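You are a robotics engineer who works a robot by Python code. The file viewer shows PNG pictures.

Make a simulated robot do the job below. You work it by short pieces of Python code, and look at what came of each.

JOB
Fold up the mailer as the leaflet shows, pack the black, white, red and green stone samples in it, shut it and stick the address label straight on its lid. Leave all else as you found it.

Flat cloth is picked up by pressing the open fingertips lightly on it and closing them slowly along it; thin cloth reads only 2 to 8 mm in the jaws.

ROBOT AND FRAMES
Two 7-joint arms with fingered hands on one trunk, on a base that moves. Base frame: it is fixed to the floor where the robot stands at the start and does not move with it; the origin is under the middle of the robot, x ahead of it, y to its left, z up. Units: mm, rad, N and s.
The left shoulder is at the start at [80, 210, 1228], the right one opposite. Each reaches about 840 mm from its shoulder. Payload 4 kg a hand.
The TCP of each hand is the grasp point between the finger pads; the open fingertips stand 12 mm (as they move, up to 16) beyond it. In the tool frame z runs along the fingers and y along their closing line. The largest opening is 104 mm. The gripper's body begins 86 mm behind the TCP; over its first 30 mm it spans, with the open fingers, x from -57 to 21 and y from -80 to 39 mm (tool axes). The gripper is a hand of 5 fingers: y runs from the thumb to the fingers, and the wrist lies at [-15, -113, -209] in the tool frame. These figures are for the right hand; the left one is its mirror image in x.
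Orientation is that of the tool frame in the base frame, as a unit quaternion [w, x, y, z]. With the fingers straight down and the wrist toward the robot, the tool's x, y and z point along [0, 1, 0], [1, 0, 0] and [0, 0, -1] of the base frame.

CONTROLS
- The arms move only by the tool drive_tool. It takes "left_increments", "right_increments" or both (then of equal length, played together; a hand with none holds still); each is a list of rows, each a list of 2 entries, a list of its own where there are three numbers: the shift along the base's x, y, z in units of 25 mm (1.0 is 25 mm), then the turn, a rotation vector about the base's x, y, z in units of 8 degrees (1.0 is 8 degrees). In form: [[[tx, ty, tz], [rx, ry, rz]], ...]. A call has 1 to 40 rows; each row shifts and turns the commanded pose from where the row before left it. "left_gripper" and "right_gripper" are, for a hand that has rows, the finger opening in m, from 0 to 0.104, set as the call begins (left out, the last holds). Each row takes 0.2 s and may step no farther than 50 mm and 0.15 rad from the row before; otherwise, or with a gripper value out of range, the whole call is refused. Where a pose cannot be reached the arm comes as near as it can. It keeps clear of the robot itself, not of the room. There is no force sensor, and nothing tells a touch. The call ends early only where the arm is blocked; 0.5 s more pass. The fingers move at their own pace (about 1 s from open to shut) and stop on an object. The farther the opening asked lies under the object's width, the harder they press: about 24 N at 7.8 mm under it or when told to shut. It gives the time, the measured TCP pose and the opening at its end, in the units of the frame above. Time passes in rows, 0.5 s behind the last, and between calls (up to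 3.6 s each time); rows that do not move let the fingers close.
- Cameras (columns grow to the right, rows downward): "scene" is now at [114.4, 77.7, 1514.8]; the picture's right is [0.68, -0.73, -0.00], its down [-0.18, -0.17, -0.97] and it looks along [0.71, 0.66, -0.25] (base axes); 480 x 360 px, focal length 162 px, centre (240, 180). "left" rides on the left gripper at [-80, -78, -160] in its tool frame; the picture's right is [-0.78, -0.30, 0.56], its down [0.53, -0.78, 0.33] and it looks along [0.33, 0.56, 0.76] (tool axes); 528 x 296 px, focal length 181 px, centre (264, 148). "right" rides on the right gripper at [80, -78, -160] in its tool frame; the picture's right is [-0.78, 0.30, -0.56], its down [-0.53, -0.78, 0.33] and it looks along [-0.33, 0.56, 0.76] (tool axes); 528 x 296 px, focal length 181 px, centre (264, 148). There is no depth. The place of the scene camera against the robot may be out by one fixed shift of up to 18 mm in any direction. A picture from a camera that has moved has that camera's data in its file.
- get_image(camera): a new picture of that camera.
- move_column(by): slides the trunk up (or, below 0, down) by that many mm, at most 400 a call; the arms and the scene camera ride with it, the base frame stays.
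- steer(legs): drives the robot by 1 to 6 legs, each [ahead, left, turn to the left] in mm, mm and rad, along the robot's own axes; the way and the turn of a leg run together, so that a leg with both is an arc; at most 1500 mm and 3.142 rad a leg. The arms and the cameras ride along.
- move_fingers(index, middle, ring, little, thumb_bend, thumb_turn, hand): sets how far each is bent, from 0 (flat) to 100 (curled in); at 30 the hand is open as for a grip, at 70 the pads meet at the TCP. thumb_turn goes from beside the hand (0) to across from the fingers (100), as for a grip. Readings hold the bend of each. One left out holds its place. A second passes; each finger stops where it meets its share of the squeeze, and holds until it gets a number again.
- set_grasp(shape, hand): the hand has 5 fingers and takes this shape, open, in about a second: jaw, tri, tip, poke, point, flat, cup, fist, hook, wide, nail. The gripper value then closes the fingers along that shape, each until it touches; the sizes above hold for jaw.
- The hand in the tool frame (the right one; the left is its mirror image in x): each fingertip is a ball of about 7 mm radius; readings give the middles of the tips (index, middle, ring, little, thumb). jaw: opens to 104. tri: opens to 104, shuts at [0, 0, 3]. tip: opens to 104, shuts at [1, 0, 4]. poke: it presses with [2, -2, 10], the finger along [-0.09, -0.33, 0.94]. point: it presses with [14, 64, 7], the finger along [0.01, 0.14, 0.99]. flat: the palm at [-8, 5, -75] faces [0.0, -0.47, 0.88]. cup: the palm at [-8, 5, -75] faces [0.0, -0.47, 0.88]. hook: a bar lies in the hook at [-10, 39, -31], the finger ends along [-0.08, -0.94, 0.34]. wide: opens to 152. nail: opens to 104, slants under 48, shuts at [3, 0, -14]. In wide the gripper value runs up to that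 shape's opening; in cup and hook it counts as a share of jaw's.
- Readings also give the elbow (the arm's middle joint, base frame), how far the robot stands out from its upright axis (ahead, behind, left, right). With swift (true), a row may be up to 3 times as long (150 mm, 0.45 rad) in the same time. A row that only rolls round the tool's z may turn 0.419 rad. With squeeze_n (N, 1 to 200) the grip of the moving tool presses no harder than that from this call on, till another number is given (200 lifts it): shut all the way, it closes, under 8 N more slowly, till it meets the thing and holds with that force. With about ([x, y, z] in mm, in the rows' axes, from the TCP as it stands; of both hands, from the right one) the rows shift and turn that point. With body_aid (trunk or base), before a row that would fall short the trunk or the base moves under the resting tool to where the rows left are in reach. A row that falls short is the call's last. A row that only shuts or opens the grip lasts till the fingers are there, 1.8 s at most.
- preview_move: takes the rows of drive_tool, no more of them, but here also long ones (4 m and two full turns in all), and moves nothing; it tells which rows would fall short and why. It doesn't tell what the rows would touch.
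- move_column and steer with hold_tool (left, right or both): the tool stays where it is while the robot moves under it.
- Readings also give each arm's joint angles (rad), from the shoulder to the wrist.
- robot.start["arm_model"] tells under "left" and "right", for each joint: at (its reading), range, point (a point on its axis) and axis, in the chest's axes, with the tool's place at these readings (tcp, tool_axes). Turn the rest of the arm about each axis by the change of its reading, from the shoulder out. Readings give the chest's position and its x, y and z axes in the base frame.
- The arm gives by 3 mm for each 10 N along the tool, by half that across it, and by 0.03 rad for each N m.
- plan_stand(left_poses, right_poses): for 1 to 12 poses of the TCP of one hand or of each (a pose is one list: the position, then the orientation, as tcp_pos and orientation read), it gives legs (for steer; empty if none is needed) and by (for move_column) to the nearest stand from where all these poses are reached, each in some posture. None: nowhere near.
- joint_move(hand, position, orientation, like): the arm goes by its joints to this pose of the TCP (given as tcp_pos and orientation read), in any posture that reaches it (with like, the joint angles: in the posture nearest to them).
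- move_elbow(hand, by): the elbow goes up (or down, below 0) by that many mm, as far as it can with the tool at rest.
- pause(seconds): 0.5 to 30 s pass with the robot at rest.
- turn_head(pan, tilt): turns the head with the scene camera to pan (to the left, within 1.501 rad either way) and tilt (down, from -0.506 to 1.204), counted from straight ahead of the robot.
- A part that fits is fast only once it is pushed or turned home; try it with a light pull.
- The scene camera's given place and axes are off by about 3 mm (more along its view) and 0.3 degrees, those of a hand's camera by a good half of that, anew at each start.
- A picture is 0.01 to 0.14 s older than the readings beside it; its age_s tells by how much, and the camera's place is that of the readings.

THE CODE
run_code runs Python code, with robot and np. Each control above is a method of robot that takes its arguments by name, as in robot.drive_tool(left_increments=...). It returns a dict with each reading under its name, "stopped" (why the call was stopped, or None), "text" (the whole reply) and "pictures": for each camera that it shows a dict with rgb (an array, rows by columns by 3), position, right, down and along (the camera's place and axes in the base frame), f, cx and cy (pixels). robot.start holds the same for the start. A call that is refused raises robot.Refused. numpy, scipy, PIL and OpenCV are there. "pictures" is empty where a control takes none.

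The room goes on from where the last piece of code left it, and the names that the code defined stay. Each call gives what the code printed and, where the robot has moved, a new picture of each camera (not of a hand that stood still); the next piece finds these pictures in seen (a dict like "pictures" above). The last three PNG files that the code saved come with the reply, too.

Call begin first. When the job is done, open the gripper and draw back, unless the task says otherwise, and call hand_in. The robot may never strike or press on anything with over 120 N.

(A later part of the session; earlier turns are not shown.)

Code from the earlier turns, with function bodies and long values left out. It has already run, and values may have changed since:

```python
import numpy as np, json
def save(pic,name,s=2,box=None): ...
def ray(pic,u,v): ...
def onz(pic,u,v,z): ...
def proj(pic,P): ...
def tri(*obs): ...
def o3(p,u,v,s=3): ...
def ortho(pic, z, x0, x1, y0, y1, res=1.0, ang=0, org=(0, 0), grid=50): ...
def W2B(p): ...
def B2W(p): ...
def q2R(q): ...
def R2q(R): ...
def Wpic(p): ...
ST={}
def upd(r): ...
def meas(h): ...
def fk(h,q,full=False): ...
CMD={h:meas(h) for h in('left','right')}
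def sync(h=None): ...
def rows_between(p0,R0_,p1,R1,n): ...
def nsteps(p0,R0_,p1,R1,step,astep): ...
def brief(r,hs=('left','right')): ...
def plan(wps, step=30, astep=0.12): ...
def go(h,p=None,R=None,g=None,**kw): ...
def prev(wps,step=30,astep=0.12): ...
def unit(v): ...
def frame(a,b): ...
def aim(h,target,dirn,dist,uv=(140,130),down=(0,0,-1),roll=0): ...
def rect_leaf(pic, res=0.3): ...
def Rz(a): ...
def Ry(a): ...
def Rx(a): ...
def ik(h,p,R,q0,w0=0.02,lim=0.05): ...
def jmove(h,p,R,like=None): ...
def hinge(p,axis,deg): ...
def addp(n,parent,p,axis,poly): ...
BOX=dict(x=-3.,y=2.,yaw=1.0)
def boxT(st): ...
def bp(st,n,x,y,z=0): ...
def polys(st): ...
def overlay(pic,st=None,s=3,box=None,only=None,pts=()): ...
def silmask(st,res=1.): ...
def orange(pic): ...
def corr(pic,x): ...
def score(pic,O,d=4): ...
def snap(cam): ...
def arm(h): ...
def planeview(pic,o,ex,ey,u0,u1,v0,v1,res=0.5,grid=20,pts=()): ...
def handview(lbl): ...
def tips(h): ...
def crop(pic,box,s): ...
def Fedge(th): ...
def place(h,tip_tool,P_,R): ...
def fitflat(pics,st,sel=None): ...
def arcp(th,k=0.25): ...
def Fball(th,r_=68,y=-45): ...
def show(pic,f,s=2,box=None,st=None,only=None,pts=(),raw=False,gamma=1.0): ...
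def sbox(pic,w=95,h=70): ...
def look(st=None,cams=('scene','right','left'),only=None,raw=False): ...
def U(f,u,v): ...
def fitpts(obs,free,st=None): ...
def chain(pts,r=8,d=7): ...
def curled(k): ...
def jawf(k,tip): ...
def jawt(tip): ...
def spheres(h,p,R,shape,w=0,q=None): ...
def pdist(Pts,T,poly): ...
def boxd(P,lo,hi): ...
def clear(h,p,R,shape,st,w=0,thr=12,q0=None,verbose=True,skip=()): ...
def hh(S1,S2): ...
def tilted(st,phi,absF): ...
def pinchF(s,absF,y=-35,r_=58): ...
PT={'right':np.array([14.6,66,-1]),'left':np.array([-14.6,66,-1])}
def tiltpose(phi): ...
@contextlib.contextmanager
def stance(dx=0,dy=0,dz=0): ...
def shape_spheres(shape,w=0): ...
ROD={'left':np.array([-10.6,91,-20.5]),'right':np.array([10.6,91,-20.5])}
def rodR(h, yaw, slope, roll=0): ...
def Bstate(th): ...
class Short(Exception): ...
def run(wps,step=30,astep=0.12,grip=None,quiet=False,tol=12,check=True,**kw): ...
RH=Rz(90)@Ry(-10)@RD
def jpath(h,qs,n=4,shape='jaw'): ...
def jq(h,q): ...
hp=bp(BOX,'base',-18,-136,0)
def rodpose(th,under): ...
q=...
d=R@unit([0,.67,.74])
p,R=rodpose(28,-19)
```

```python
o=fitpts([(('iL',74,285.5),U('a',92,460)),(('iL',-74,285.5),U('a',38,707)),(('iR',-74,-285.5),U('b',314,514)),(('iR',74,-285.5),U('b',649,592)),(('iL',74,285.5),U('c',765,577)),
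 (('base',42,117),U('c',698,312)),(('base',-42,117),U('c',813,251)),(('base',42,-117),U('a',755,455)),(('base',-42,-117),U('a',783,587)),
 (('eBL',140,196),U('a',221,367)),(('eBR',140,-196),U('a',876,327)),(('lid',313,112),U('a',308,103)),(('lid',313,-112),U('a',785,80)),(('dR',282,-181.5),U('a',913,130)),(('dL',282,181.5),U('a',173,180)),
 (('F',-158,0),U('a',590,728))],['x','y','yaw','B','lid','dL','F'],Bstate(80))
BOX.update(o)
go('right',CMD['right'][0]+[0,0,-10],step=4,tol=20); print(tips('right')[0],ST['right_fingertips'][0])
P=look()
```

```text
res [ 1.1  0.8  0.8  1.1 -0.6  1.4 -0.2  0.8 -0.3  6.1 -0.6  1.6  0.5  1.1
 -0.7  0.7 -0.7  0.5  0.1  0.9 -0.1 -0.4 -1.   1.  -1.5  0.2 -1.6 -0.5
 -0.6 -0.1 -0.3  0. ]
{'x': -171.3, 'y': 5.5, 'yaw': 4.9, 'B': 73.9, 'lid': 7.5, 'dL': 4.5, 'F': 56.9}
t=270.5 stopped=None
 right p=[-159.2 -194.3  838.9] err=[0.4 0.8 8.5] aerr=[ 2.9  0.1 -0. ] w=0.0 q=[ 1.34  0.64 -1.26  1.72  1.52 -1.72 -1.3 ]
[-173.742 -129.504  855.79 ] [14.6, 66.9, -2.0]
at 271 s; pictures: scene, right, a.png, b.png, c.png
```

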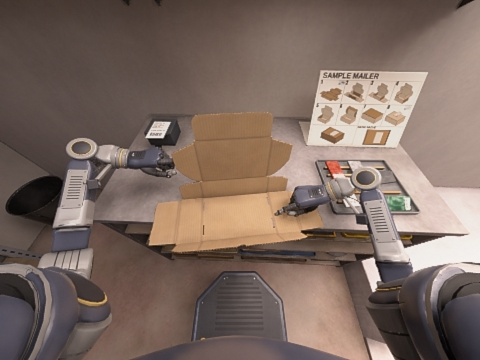

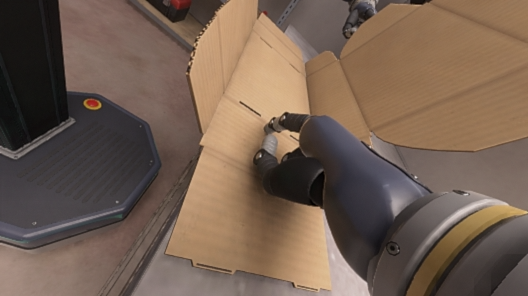

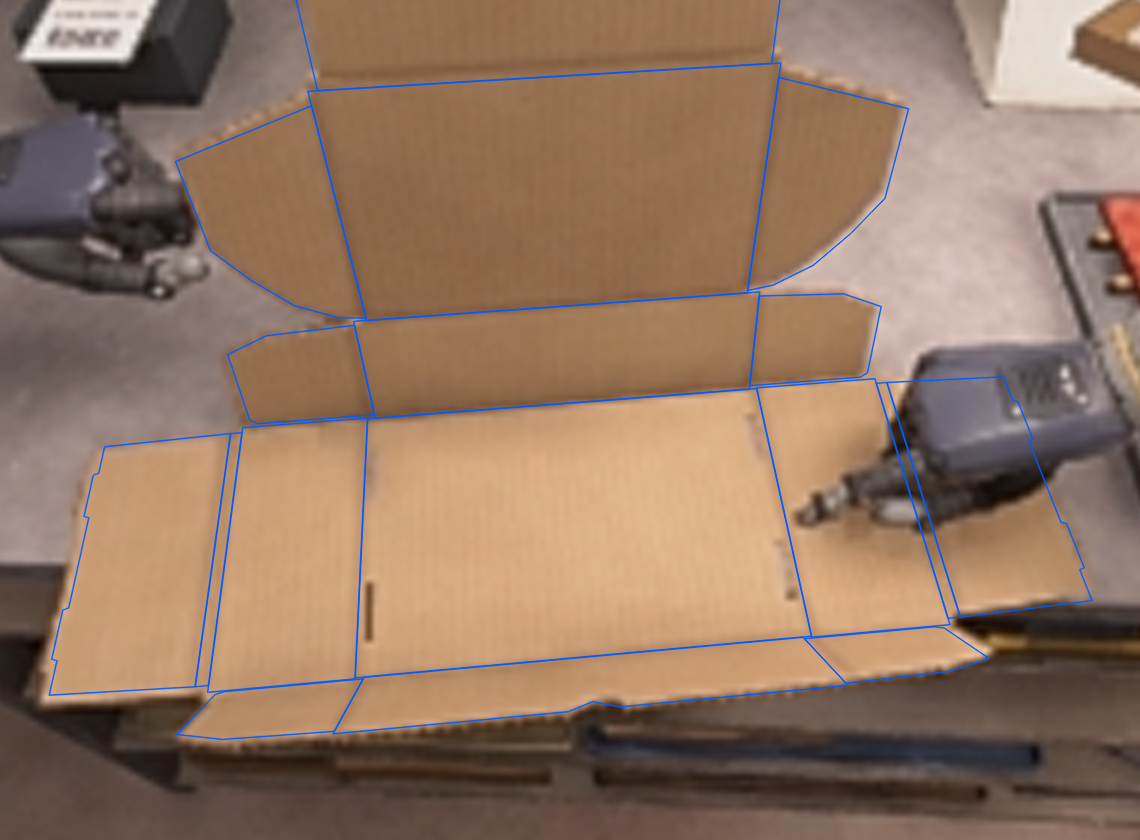

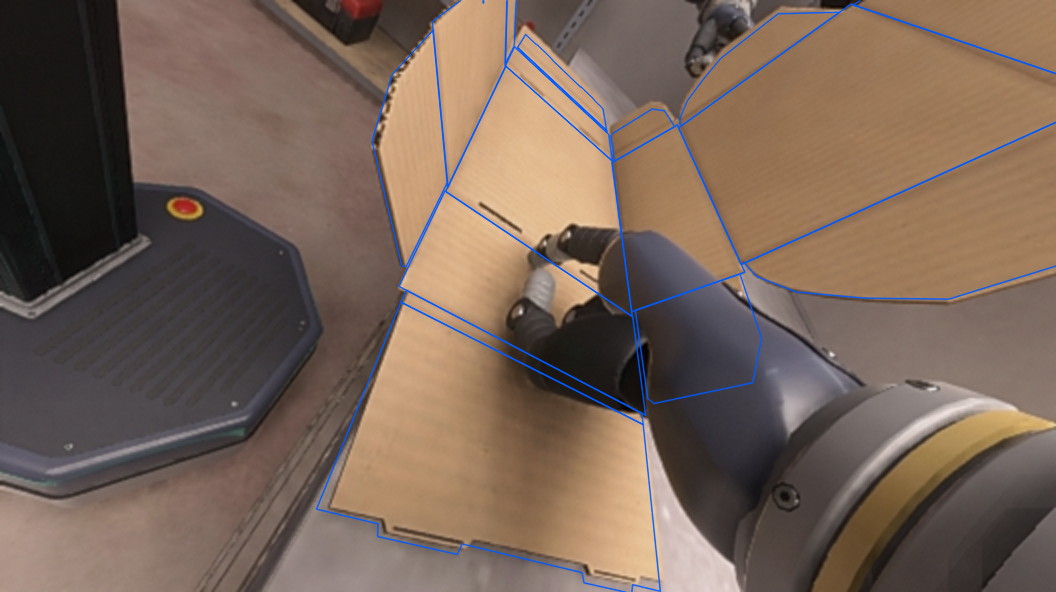

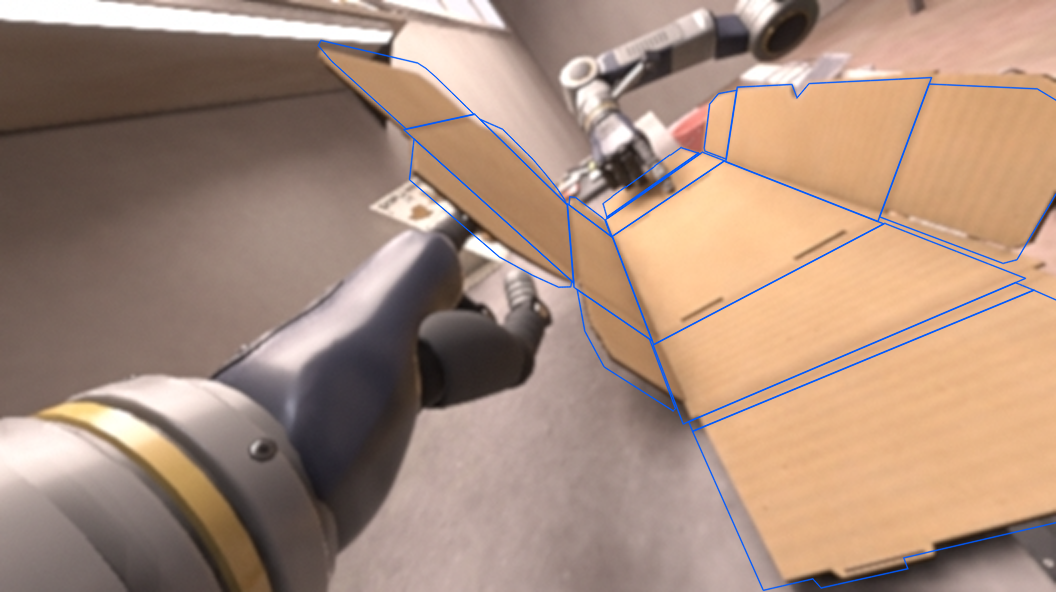

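```python
def Bstate(th): return dict(BOX,B=th,lid=8,dL=6)
def rodpose(th,under=-13):
    s=Bstate(th); R=rodR('left',-80,15); return place('left',ROD['left'],bp(s,'dL',240,146,under),R),R
for th in(120,128,135): clear('right',*meas('right'),'point',Bstate(th),thr=15)
print(rodpose(74)[0],CMD['left'][0])
run({'left':[rodpose(t) for t in range(78,108,4)]},step=15)
P=look(Bstate(106),cams=('scene','right'))
```

```text
right [-159. -194.  839.] q [ 1.32  0.64 -1.26  1.71  1.52 -1.71 -1.29]  base 4@[15, 66, -1] | eBR -1@[-45, 28, -67] | sR -3@[15, 66, -1] | pR 12@[-8, 5, -32] | iR 13@[-8, 5, -32] | table -1@[15, 66, -1]
right [-159. -194.  839.] q [ 1.32  0.64 -1.26  1.71  1.52 -1.71 -1.29]  base 4@[15, 66, -1] | eBR -8@[-44, 29, -59] | sR -3@[15, 66, -1] | pR 12@[-8, 5, -32] | iR 13@[-8, 5, -32] | dR 14@[-10, 37, -81] | table -1@[15, 66, -1]
right [-159. -194.  839.] q [ 1.32  0.64 -1.26  1.71  1.52 -1.71 -1.29]  base 4@[15, 66, -1] | eBR -8@[-43, 30, -45] | sR -3@[15, 66, -1] | pR 12@[-8, 5, -32] | iR 13@[-8, 5, -32] | dR 5@[10, 30, -84] | table -1@[15, 66, -1]
[-62.14  230.277 937.678] [-70.373 222.7   940.722]
t=273.4 stopped=None
 left p=[-150.   221.7  935.5] err=[ 0.6 -1.  -1. ] aerr=[-0.1  0.3  0. ] w=56.2 q=[ 1.4   0.63 -1.    1.7   1.85 -1.76 -1.18]
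at 274 s; pictures: scene, left, a.png, b.png
```

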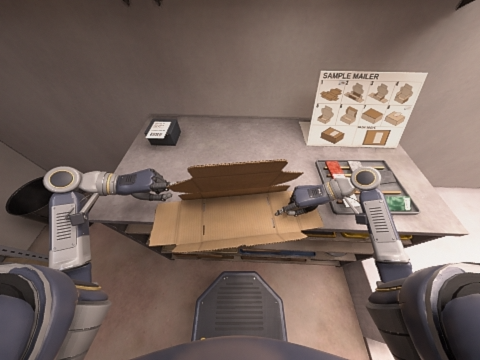

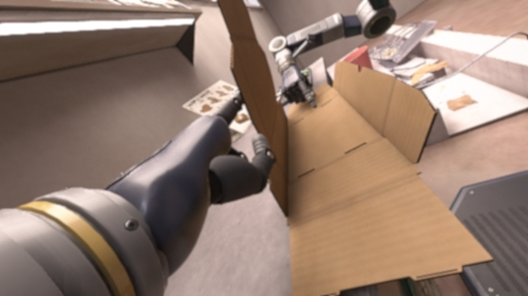

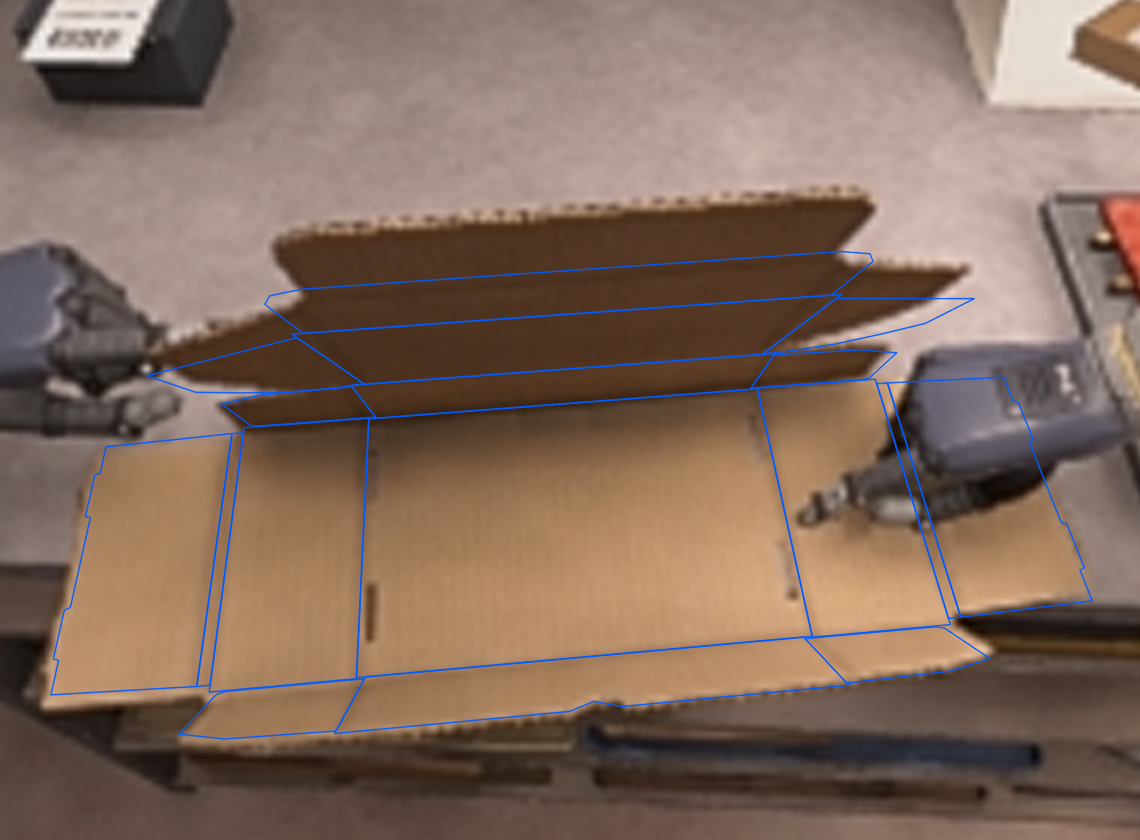

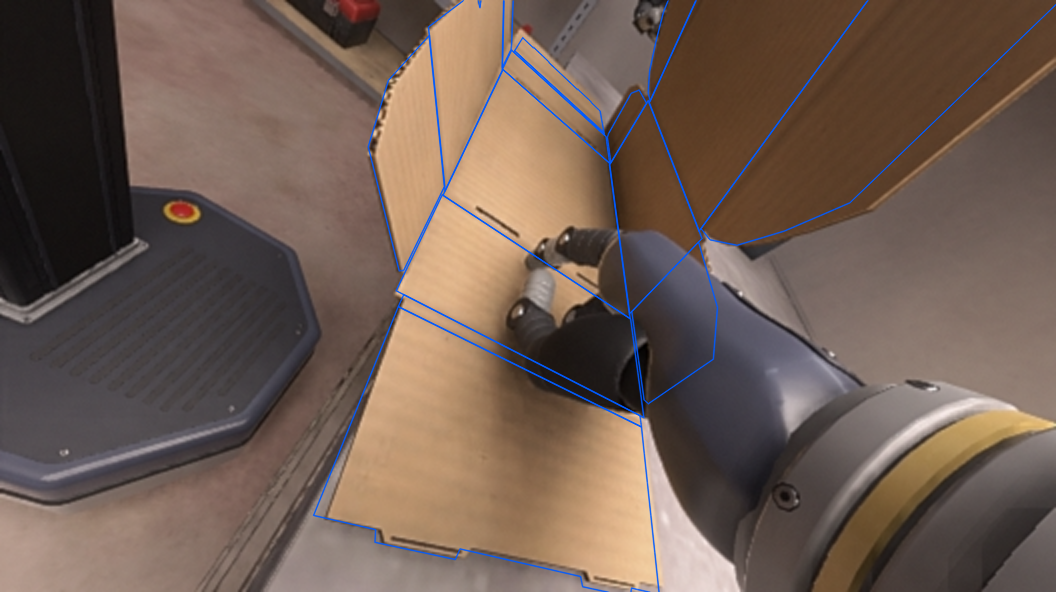

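```python
def pivot(h,tip_tool,Rnew):
    p,R=CMD[h]; P_=p+R@tip_tool; return place(h,tip_tool,P_,Rnew),Rnew
p0,R0_=CMD['right']
run({'right':[pivot('right',PT['right'],Rz(-a)@R0_) for a in(5,10,15,20)]},tol=20)
def Bstate(th): return dict(BOX,B=th,lid=5,dL=5)
run({'left':[rodpose(t,-11) for t in range(110,131,4)]},step=15)
P=look(Bstate(130))
```

```text
t=275.1 stopped=None
 right p=[-182.7 -192.8  841.4] err=[-0.9  3.5 11. ] aerr=[ 3.6 -1.   0.1] w=0.0 q=[ 1.76  0.4  -1.44  1.96  1.31 -1.69 -1.13]
t=277.7 stopped=None
 left p=[-208.   218.1  903.9] err=[-1.3  0.6 -2.2] aerr=[-0.2  0.1  0.1] w=46.3 q=[ 1.66  0.4  -1.07  1.83  1.73 -1.96 -1.23]
at 278 s; pictures: scene, right, left, a.png, b.png, c.png
```

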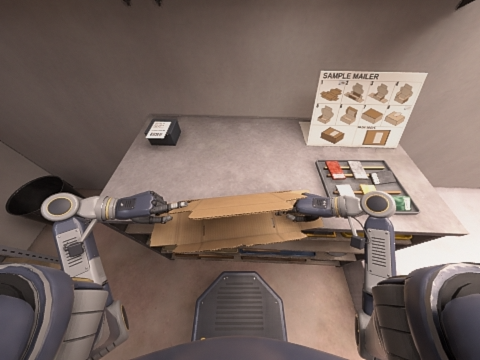

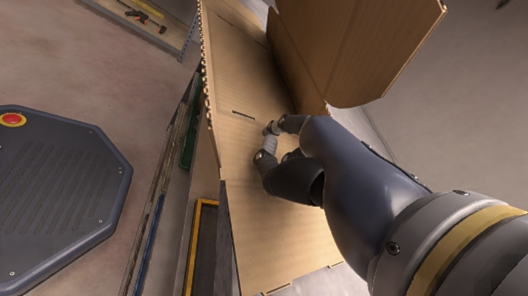

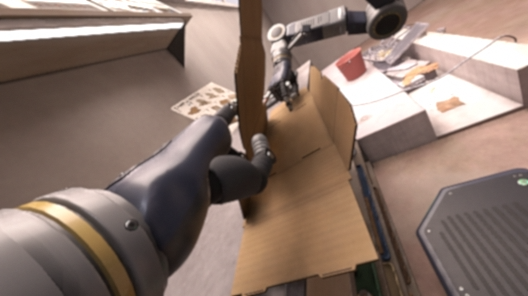

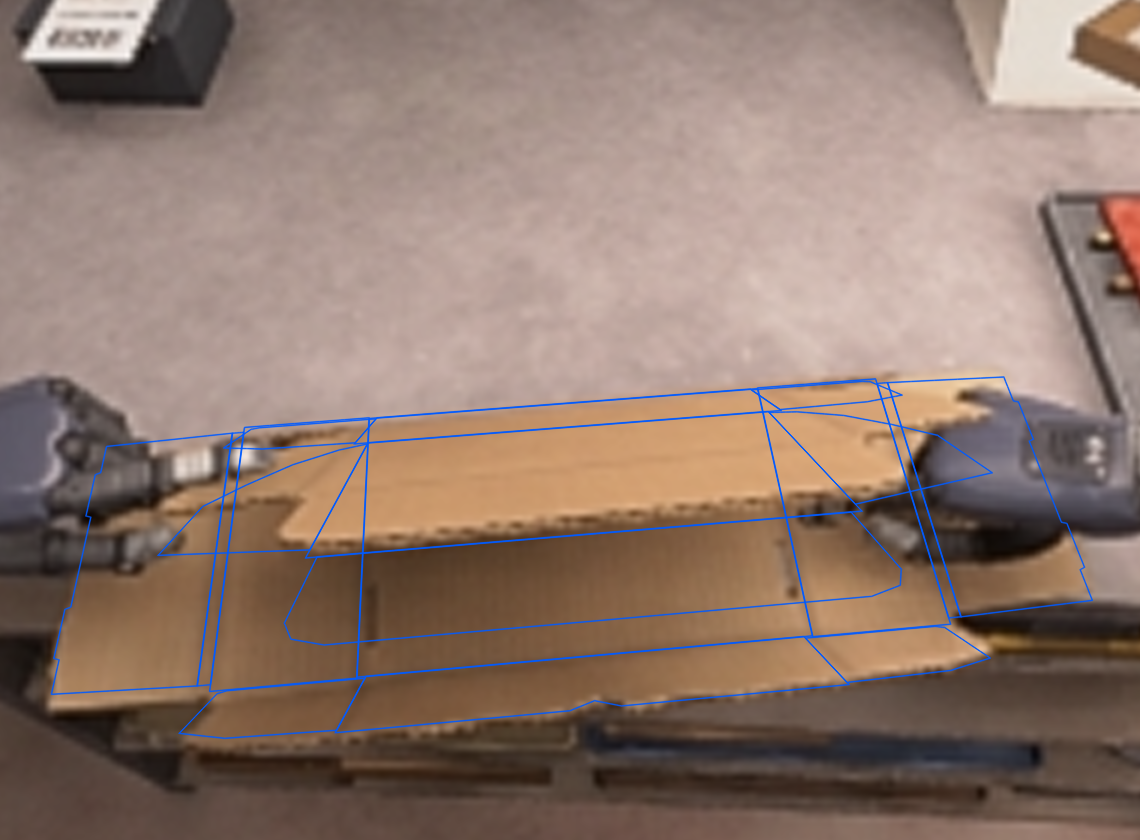

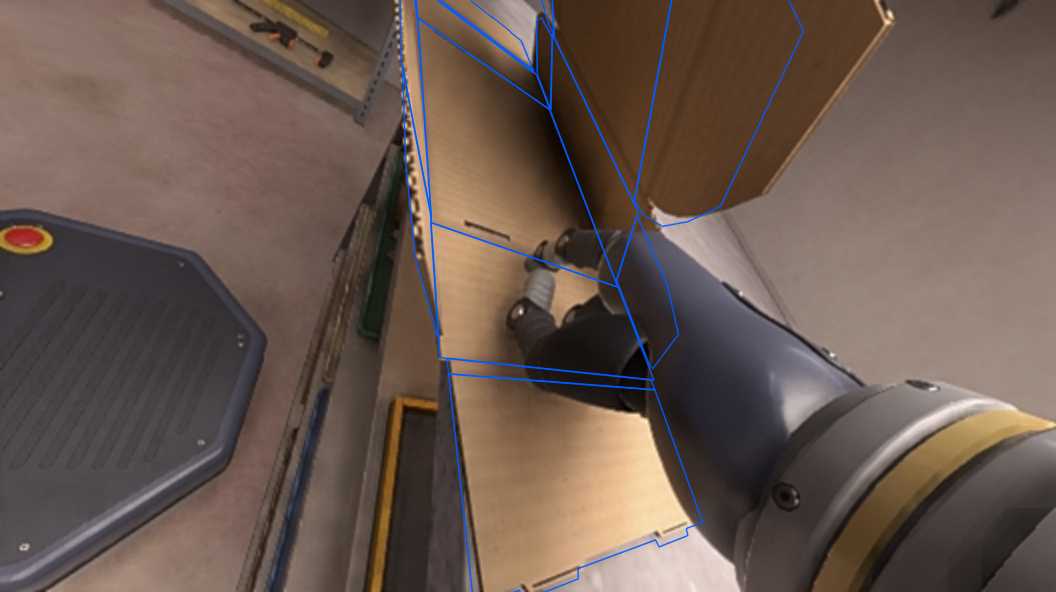

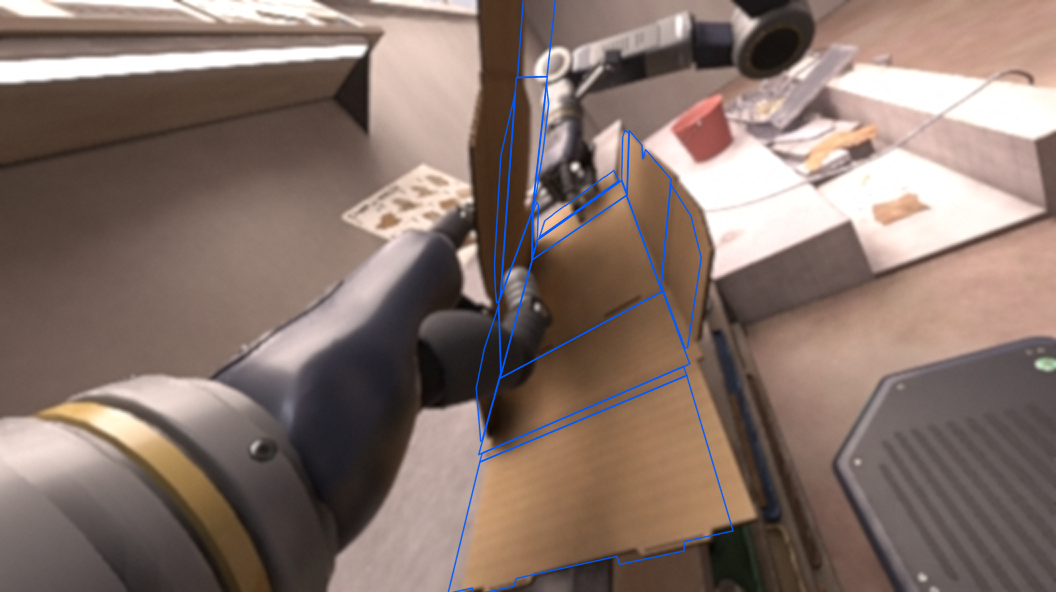

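```python
run({'left':[rodpose(t,-11) for t in range(124,70,-8)]},step=20)
def Bstate(th): return dict(BOX,B=th,lid=0,dL=0)
P=look(Bstate(88))
```

```text
t=281.0 stopped=None
 left p=[-63.1 230.5 936.6] err=[ 1.6  0.8 -1.6] aerr=[ 0.   0.1 -0. ] w=50.3 q=[ 1.12  0.83 -0.94  1.38  1.9  -1.65 -1.27]
at 281 s; pictures: scene, right, left, a.png, b.png, c.png
```

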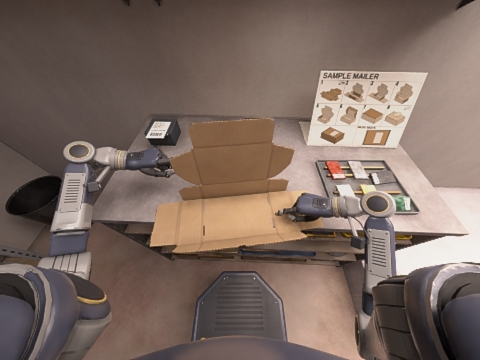

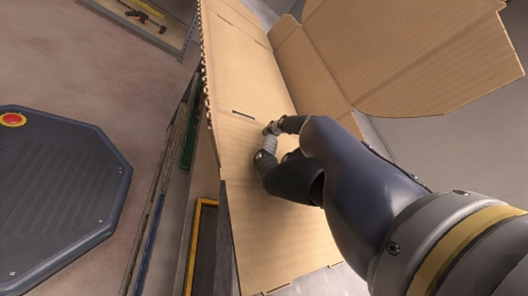

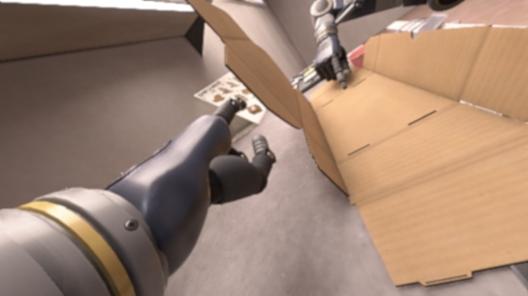

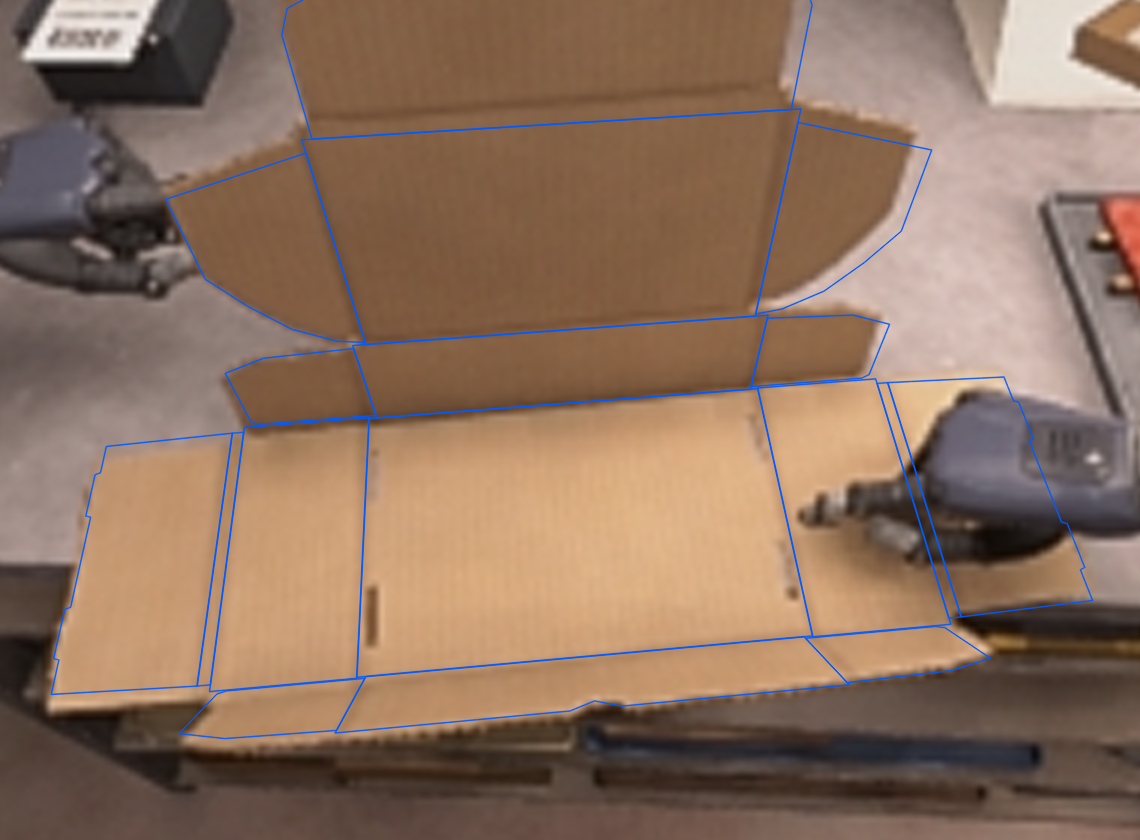

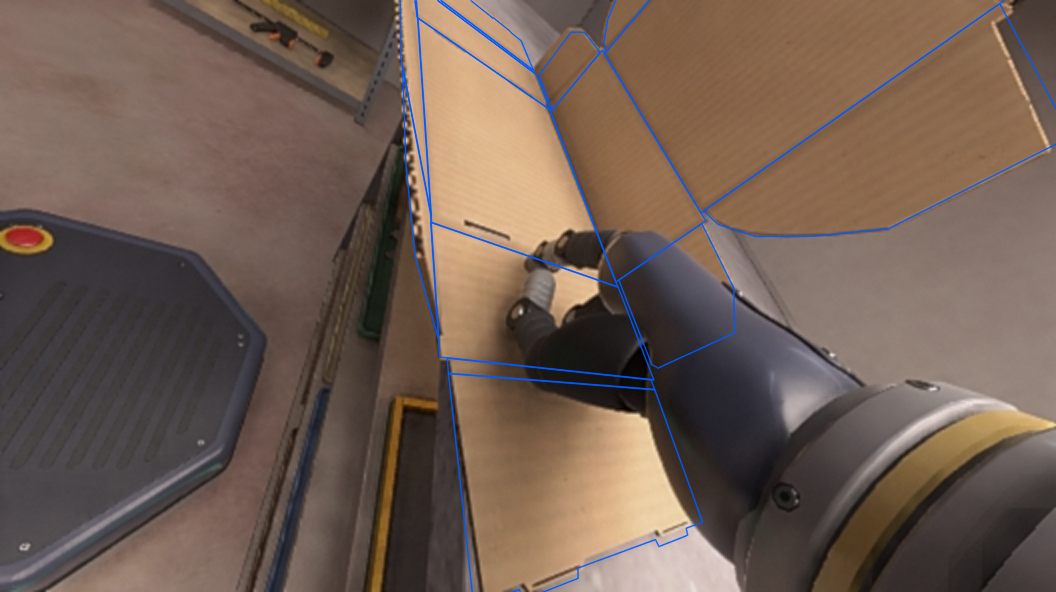

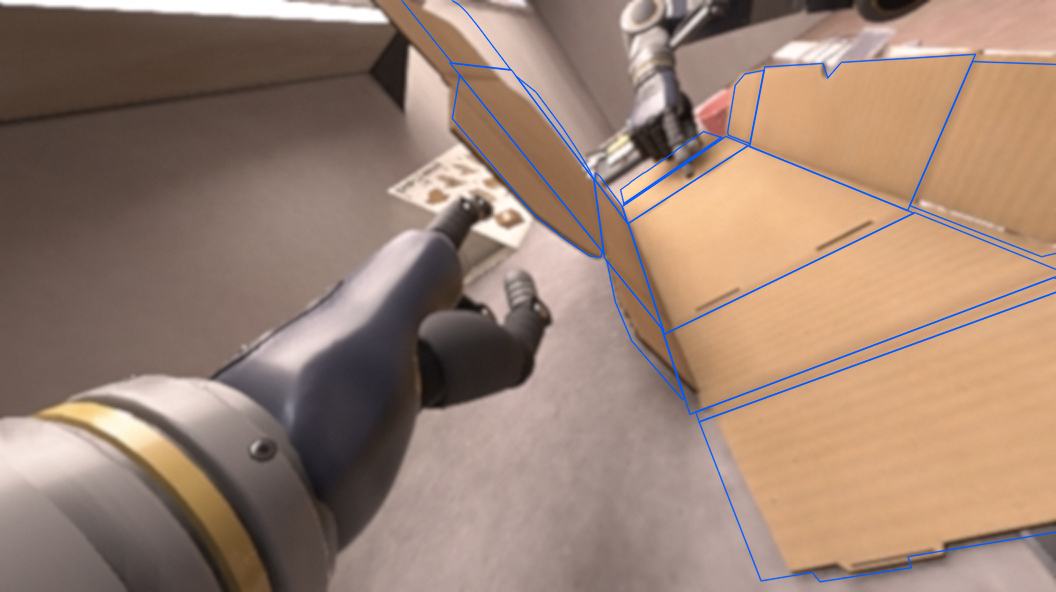

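```python
o=fitpts([(('iL',74,285.5),U('a',101,452)),(('iL',-74,285.5),U('a',46,714)),(('iL',74,285.5),U('c',792,569)),(('iR',-74,-285.5),U('a',1090,598)),
 (('base',42,117),U('c',718,299)),(('base',-42,117),U('c',844,235)),(('base',42,-117),U('a',757,438)),(('base',-42,-117),U('a',787,568)),(('base',-42,-117),U('b',487,230)),(('base',-42,117),U('a',372,616)),
 (('eBL',140,196),U('a',222,372)),(('eBR',140,-196),U('a',881,317)),(('dR',282,-181.5),U('a',915,133)),(('dL',282,181.5),U('a',158,188)),(('dR',282,-181.5),U('b',1050,148)),(('dR',224,-181.5),U('b',890,229)),(('dR',160,-112),U('b',706,211)),(('dL',160,112),U('c',603,258)),(('dL',282,181.5),U('c',451,130)),
 (('F',-158,0),U('a',596,712))],['x','y','yaw','B','lid','dL','dR','F','rollb','dz'],Bstate(88))
```

```text
res [ 0.1  1.7  0.8  0.  -0.1  6.9  0.8 -0.3  0.2  1.6  1.   1.4 -0.1  0.8
  0.   0.9 -0.2  1.2  0.3  0.5 -0.   0.9  0.3 -0.3 -0.  -0.9  0.7  1.2
  3.7  0.2 -0.7  0.2  0.1  0.2 -1.3 -1.2 -2.2 -0.6  0.6 -0.1]
{'x': -175.5, 'y': 5.2, 'yaw': 6.0, 'B': 81.7, 'lid': 0.9, 'dL': 6.9, 'dR': 3.4, 'F': 58.8, 'rollb': -0.4, 'dz': -0.0}
at 281 s; pictures: none, as the robot has not moved
```

```python
BOX.update(x=-175,y=5.2,yaw=5.9,F=58,B=83,lid=0,dL=0)
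def Bstate(th): return dict(BOX,B=th,lid=4,dL=5)
clear('right',*meas('right'),'point',Bstate(132),thr=15); clear('left',*rodpose(136,-11),'rod',Bstate(132),thr=15)
run({'left':[rodpose(t,-11) for t in list(range(84,136,8))+[136]]},step=20)
pk=snap('right'); show(pk,'c',2,st=Bstate(132))
run({'left':[rodpose(t,-11) for t in range(128,76,-8)]},step=20)
BOX['B']=90
P=look(cams=('scene','right'))
```

```text
right [-183. -192.  842.] q [ 1.75  0.4  -1.44  1.96  1.31 -1.69 -1.12]  base 3@[15, 66, -1] | eBR 12@[-43, 30, -45] | sR 1@[15, 66, -1] | pR 14@[-8, 5, -32] | dR 11@[-10, 30, -84] | table 3@[15, 66, -1]
left [-224.  215.  896.] q [ 1.82  0.39 -1.22  1.85  1.73 -1.96 -1.27]  dL -8@[-11, 87, -27]
t=284.5 stopped=None
 left p=[-221.7  215.7  893.5] err=[ 2.5  0.3 -2.2] aerr=[-0.2  0.1 -0. ] w=53.2 q=[ 1.76  0.33 -1.12  1.85  1.68 -2.02 -1.27]
t=288.5 stopped=None
 left p=[-80.3 229.9 939.4] err=[ 0.4 -0.3 -0.9] aerr=[-0.1  0.1 -0. ] w=50.4 q=[ 1.16  0.8  -0.93  1.44  1.89 -1.67 -1.25]
at 288 s; pictures: scene, left, c.png, a.png, b.png
```

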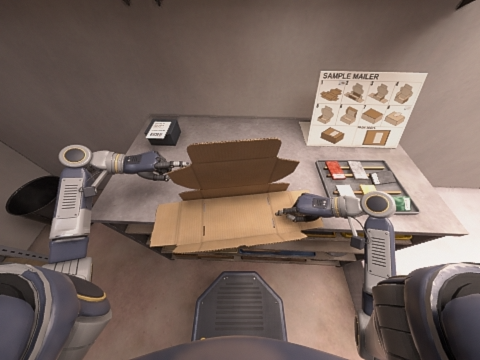

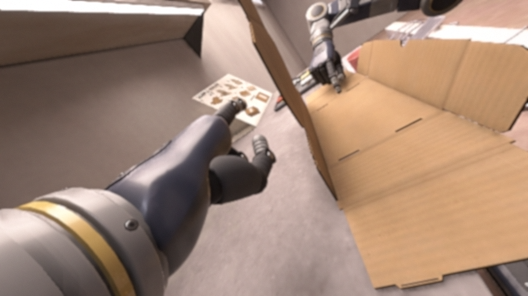

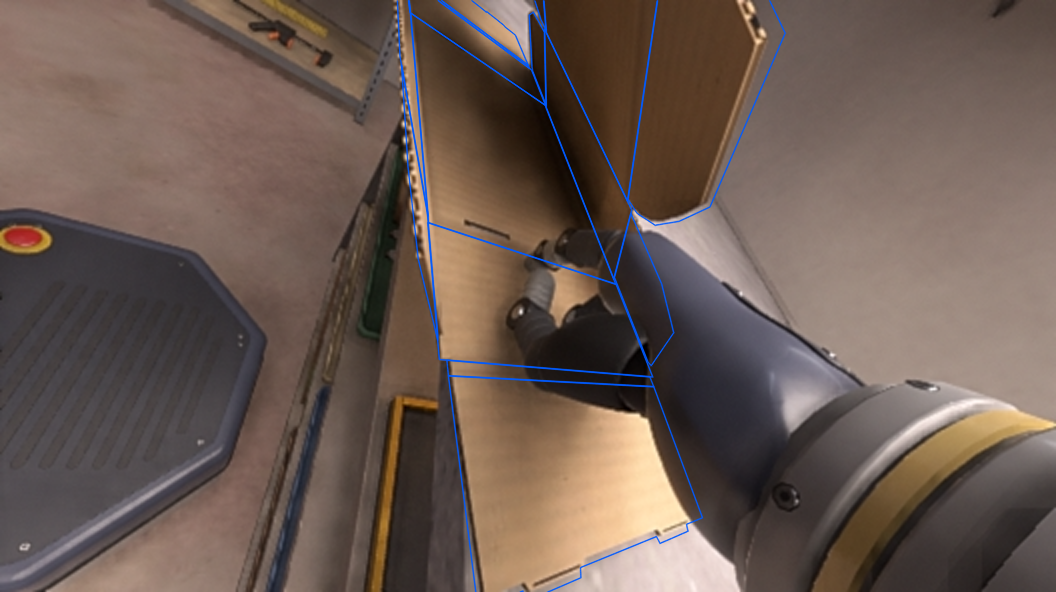

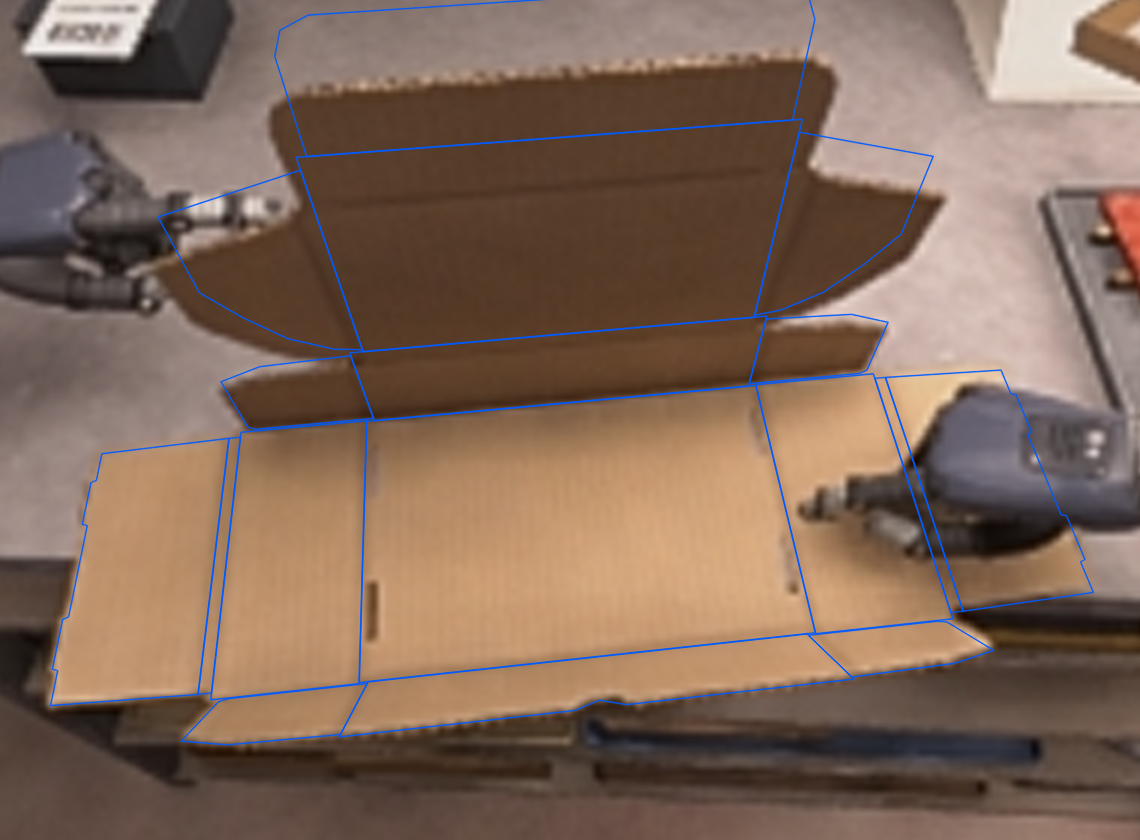

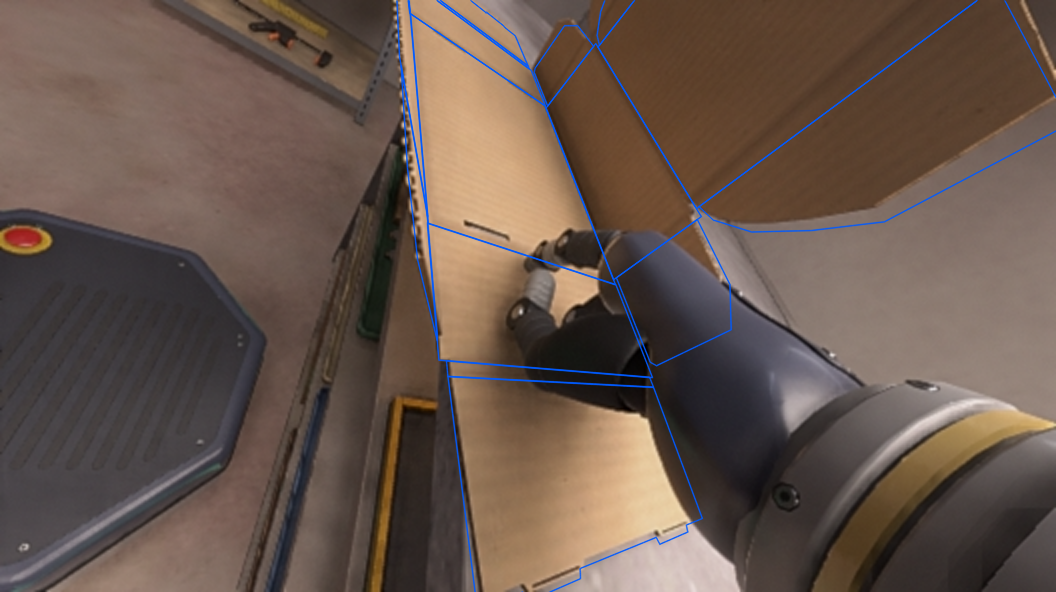

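```python
BOX.update(B=96,lid=2,dL=3)
def Bstate(th): return dict(BOX,B=th,lid=0,dL=-2)
def rodpose2(th):
    s=Bstate(th); R=rodR('left',-88,15); return place('left',ROD['left'],bp(s,'dL',250,153,9),R),R
p,R=rodpose2(106); out=Rz(6)@np.array([0,55,0])
for th in(96,68): clear('left',*rodpose2(th),'rod',Bstate(th))
run({'left':[(CMD['left'][0]+out,None),(p+out,R),(p,R)]},step=20,quiet=True)
run({'left':[rodpose2(t) for t in range(102,64,-6)]},step=20)
pk=snap('right'); show(pk,'c',2,st=Bstate(66))
run({'left':[rodpose2(t) for t in range(74,108,8)]},step=20)
BOX.update(B=90); P=look(cams=('scene','right'))
```

```text
left [-127.  230.  951.] q [ 1.22  0.79 -0.95  1.51  1.95 -1.81 -1.25]  dL -2@[-11, 76, -47]
left [-45. 239. 943.] q [ 0.97  0.96 -0.9   1.14  1.97 -1.76 -1.4 ]  dL -1@[-11, 91, -20]
t=292.9 stopped=None
 left p=[-36.8 240.  939.6] err=[ 3.   0.7 -1.6] aerr=[-0.  -0.1  0.1] w=51.6 q=[ 1.01  1.04 -1.08  1.11  2.1  -1.67 -1.46]
t=295.4 stopped=None
 left p=[-154.   227.4  943.1] err=[ 1.9  0.1 -1. ] aerr=[-0.  -0.2  0.2] w=50.5 q=[ 1.41  0.84 -1.18  1.61  2.05 -1.71 -1.29]
at 295 s; pictures: scene, right, left, c.png, a.png, b.png
```

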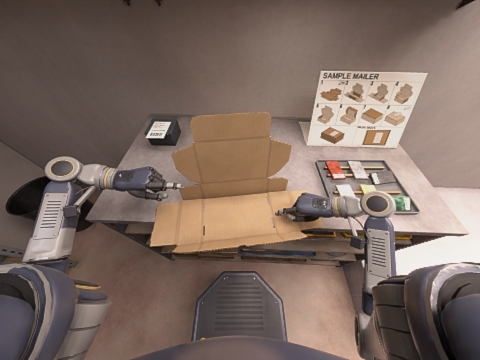

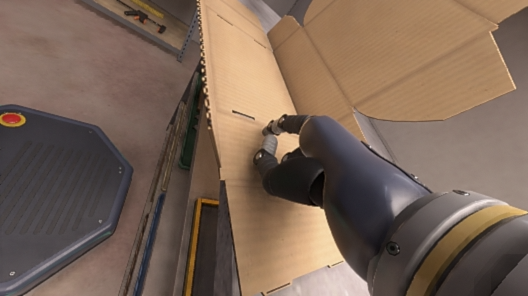

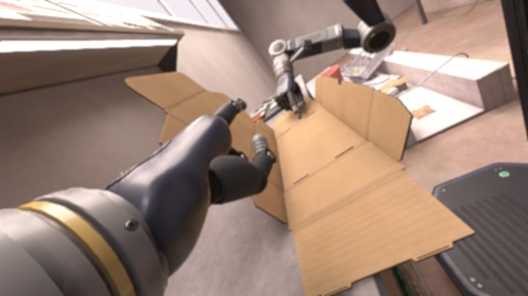

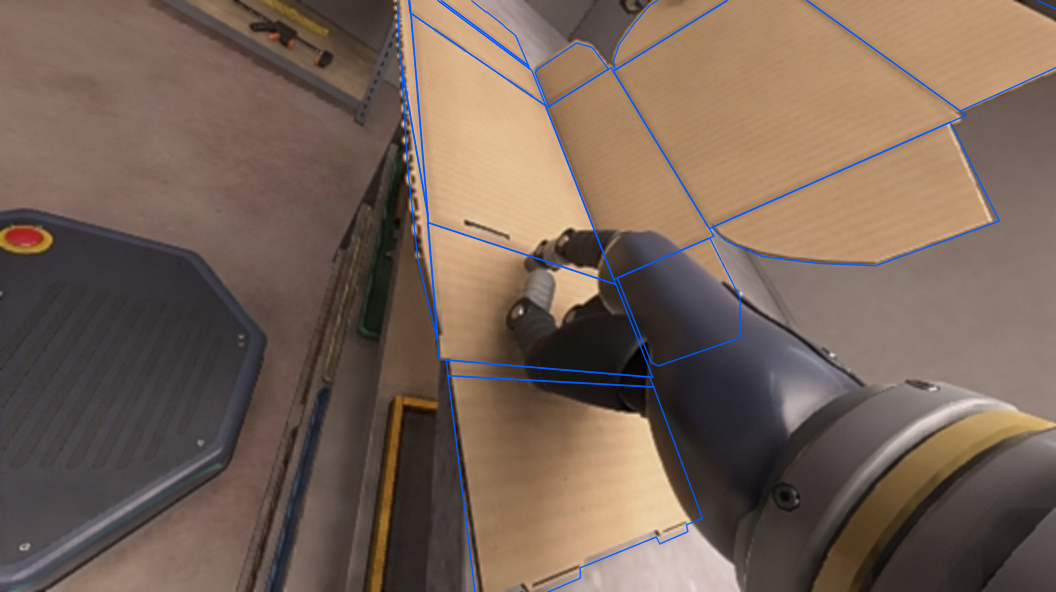

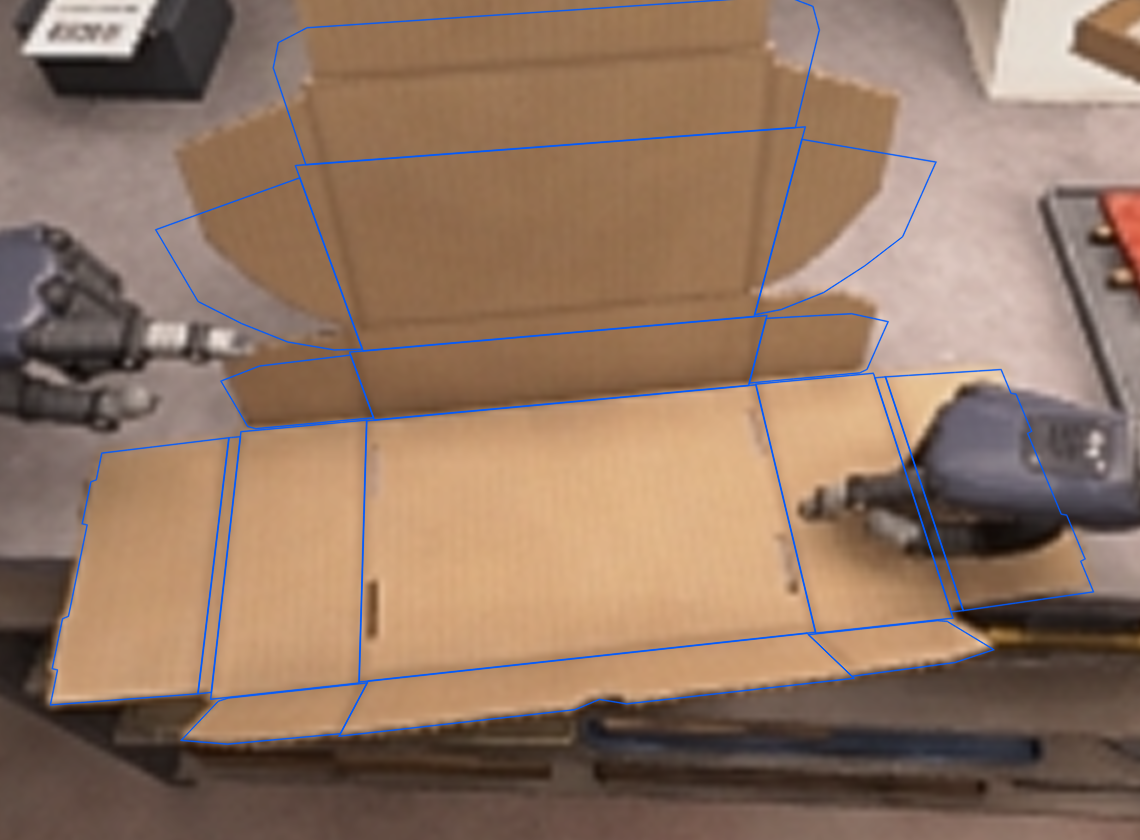

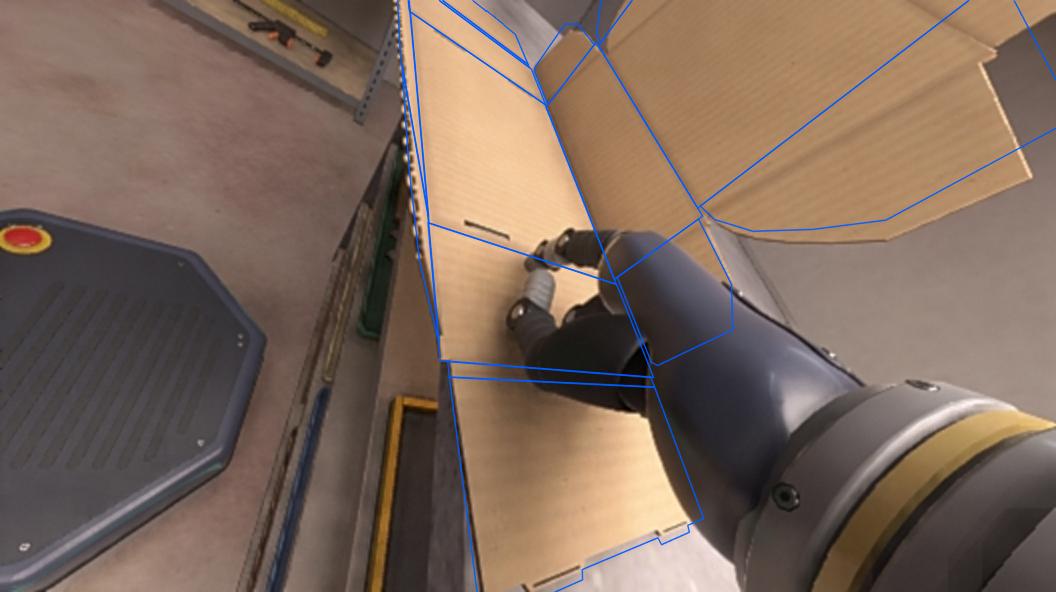

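```python
BOX.update(B=78,lid=0,dL=0)
def Bstate(th): return dict(BOX,B=th,lid=4,dL=5)
p,R=rodpose(64,-11)
run({'left':[(CMD['left'][0]+out,None),(p+out,R),(p,R)]},step=25,quiet=True)
run({'left':[rodpose(t,-11) for t in list(range(72,121,8))]},step=20)
pk=snap('right'); show(pk,'c',2,st=Bstate(118))
run({'left':[rodpose(t,-11) for t in range(112,66,-8)]},step=20)
BOX.update(B=85); P=look(cams=('scene','right'))
```

```text
t=301.3 stopped=None
 left p=[-187.7  218.1  921.4] err=[ 1.  -1.  -1.4] aerr=[-0.1 -0.2  0.1] w=49.7 q=[ 1.68  0.68 -1.31  1.8   1.93 -1.68 -1.24]
t=304.2 stopped=None
 left p=[-57.  231.3 933.1] err=[ 2.1 -1.2 -1.5] aerr=[-0.1 -0.1  0. ] w=50.4 q=[ 1.17  0.92 -1.1   1.34  2.02 -1.54 -1.33]
at 304 s; pictures: scene, left, c.png, a.png, b.png
```

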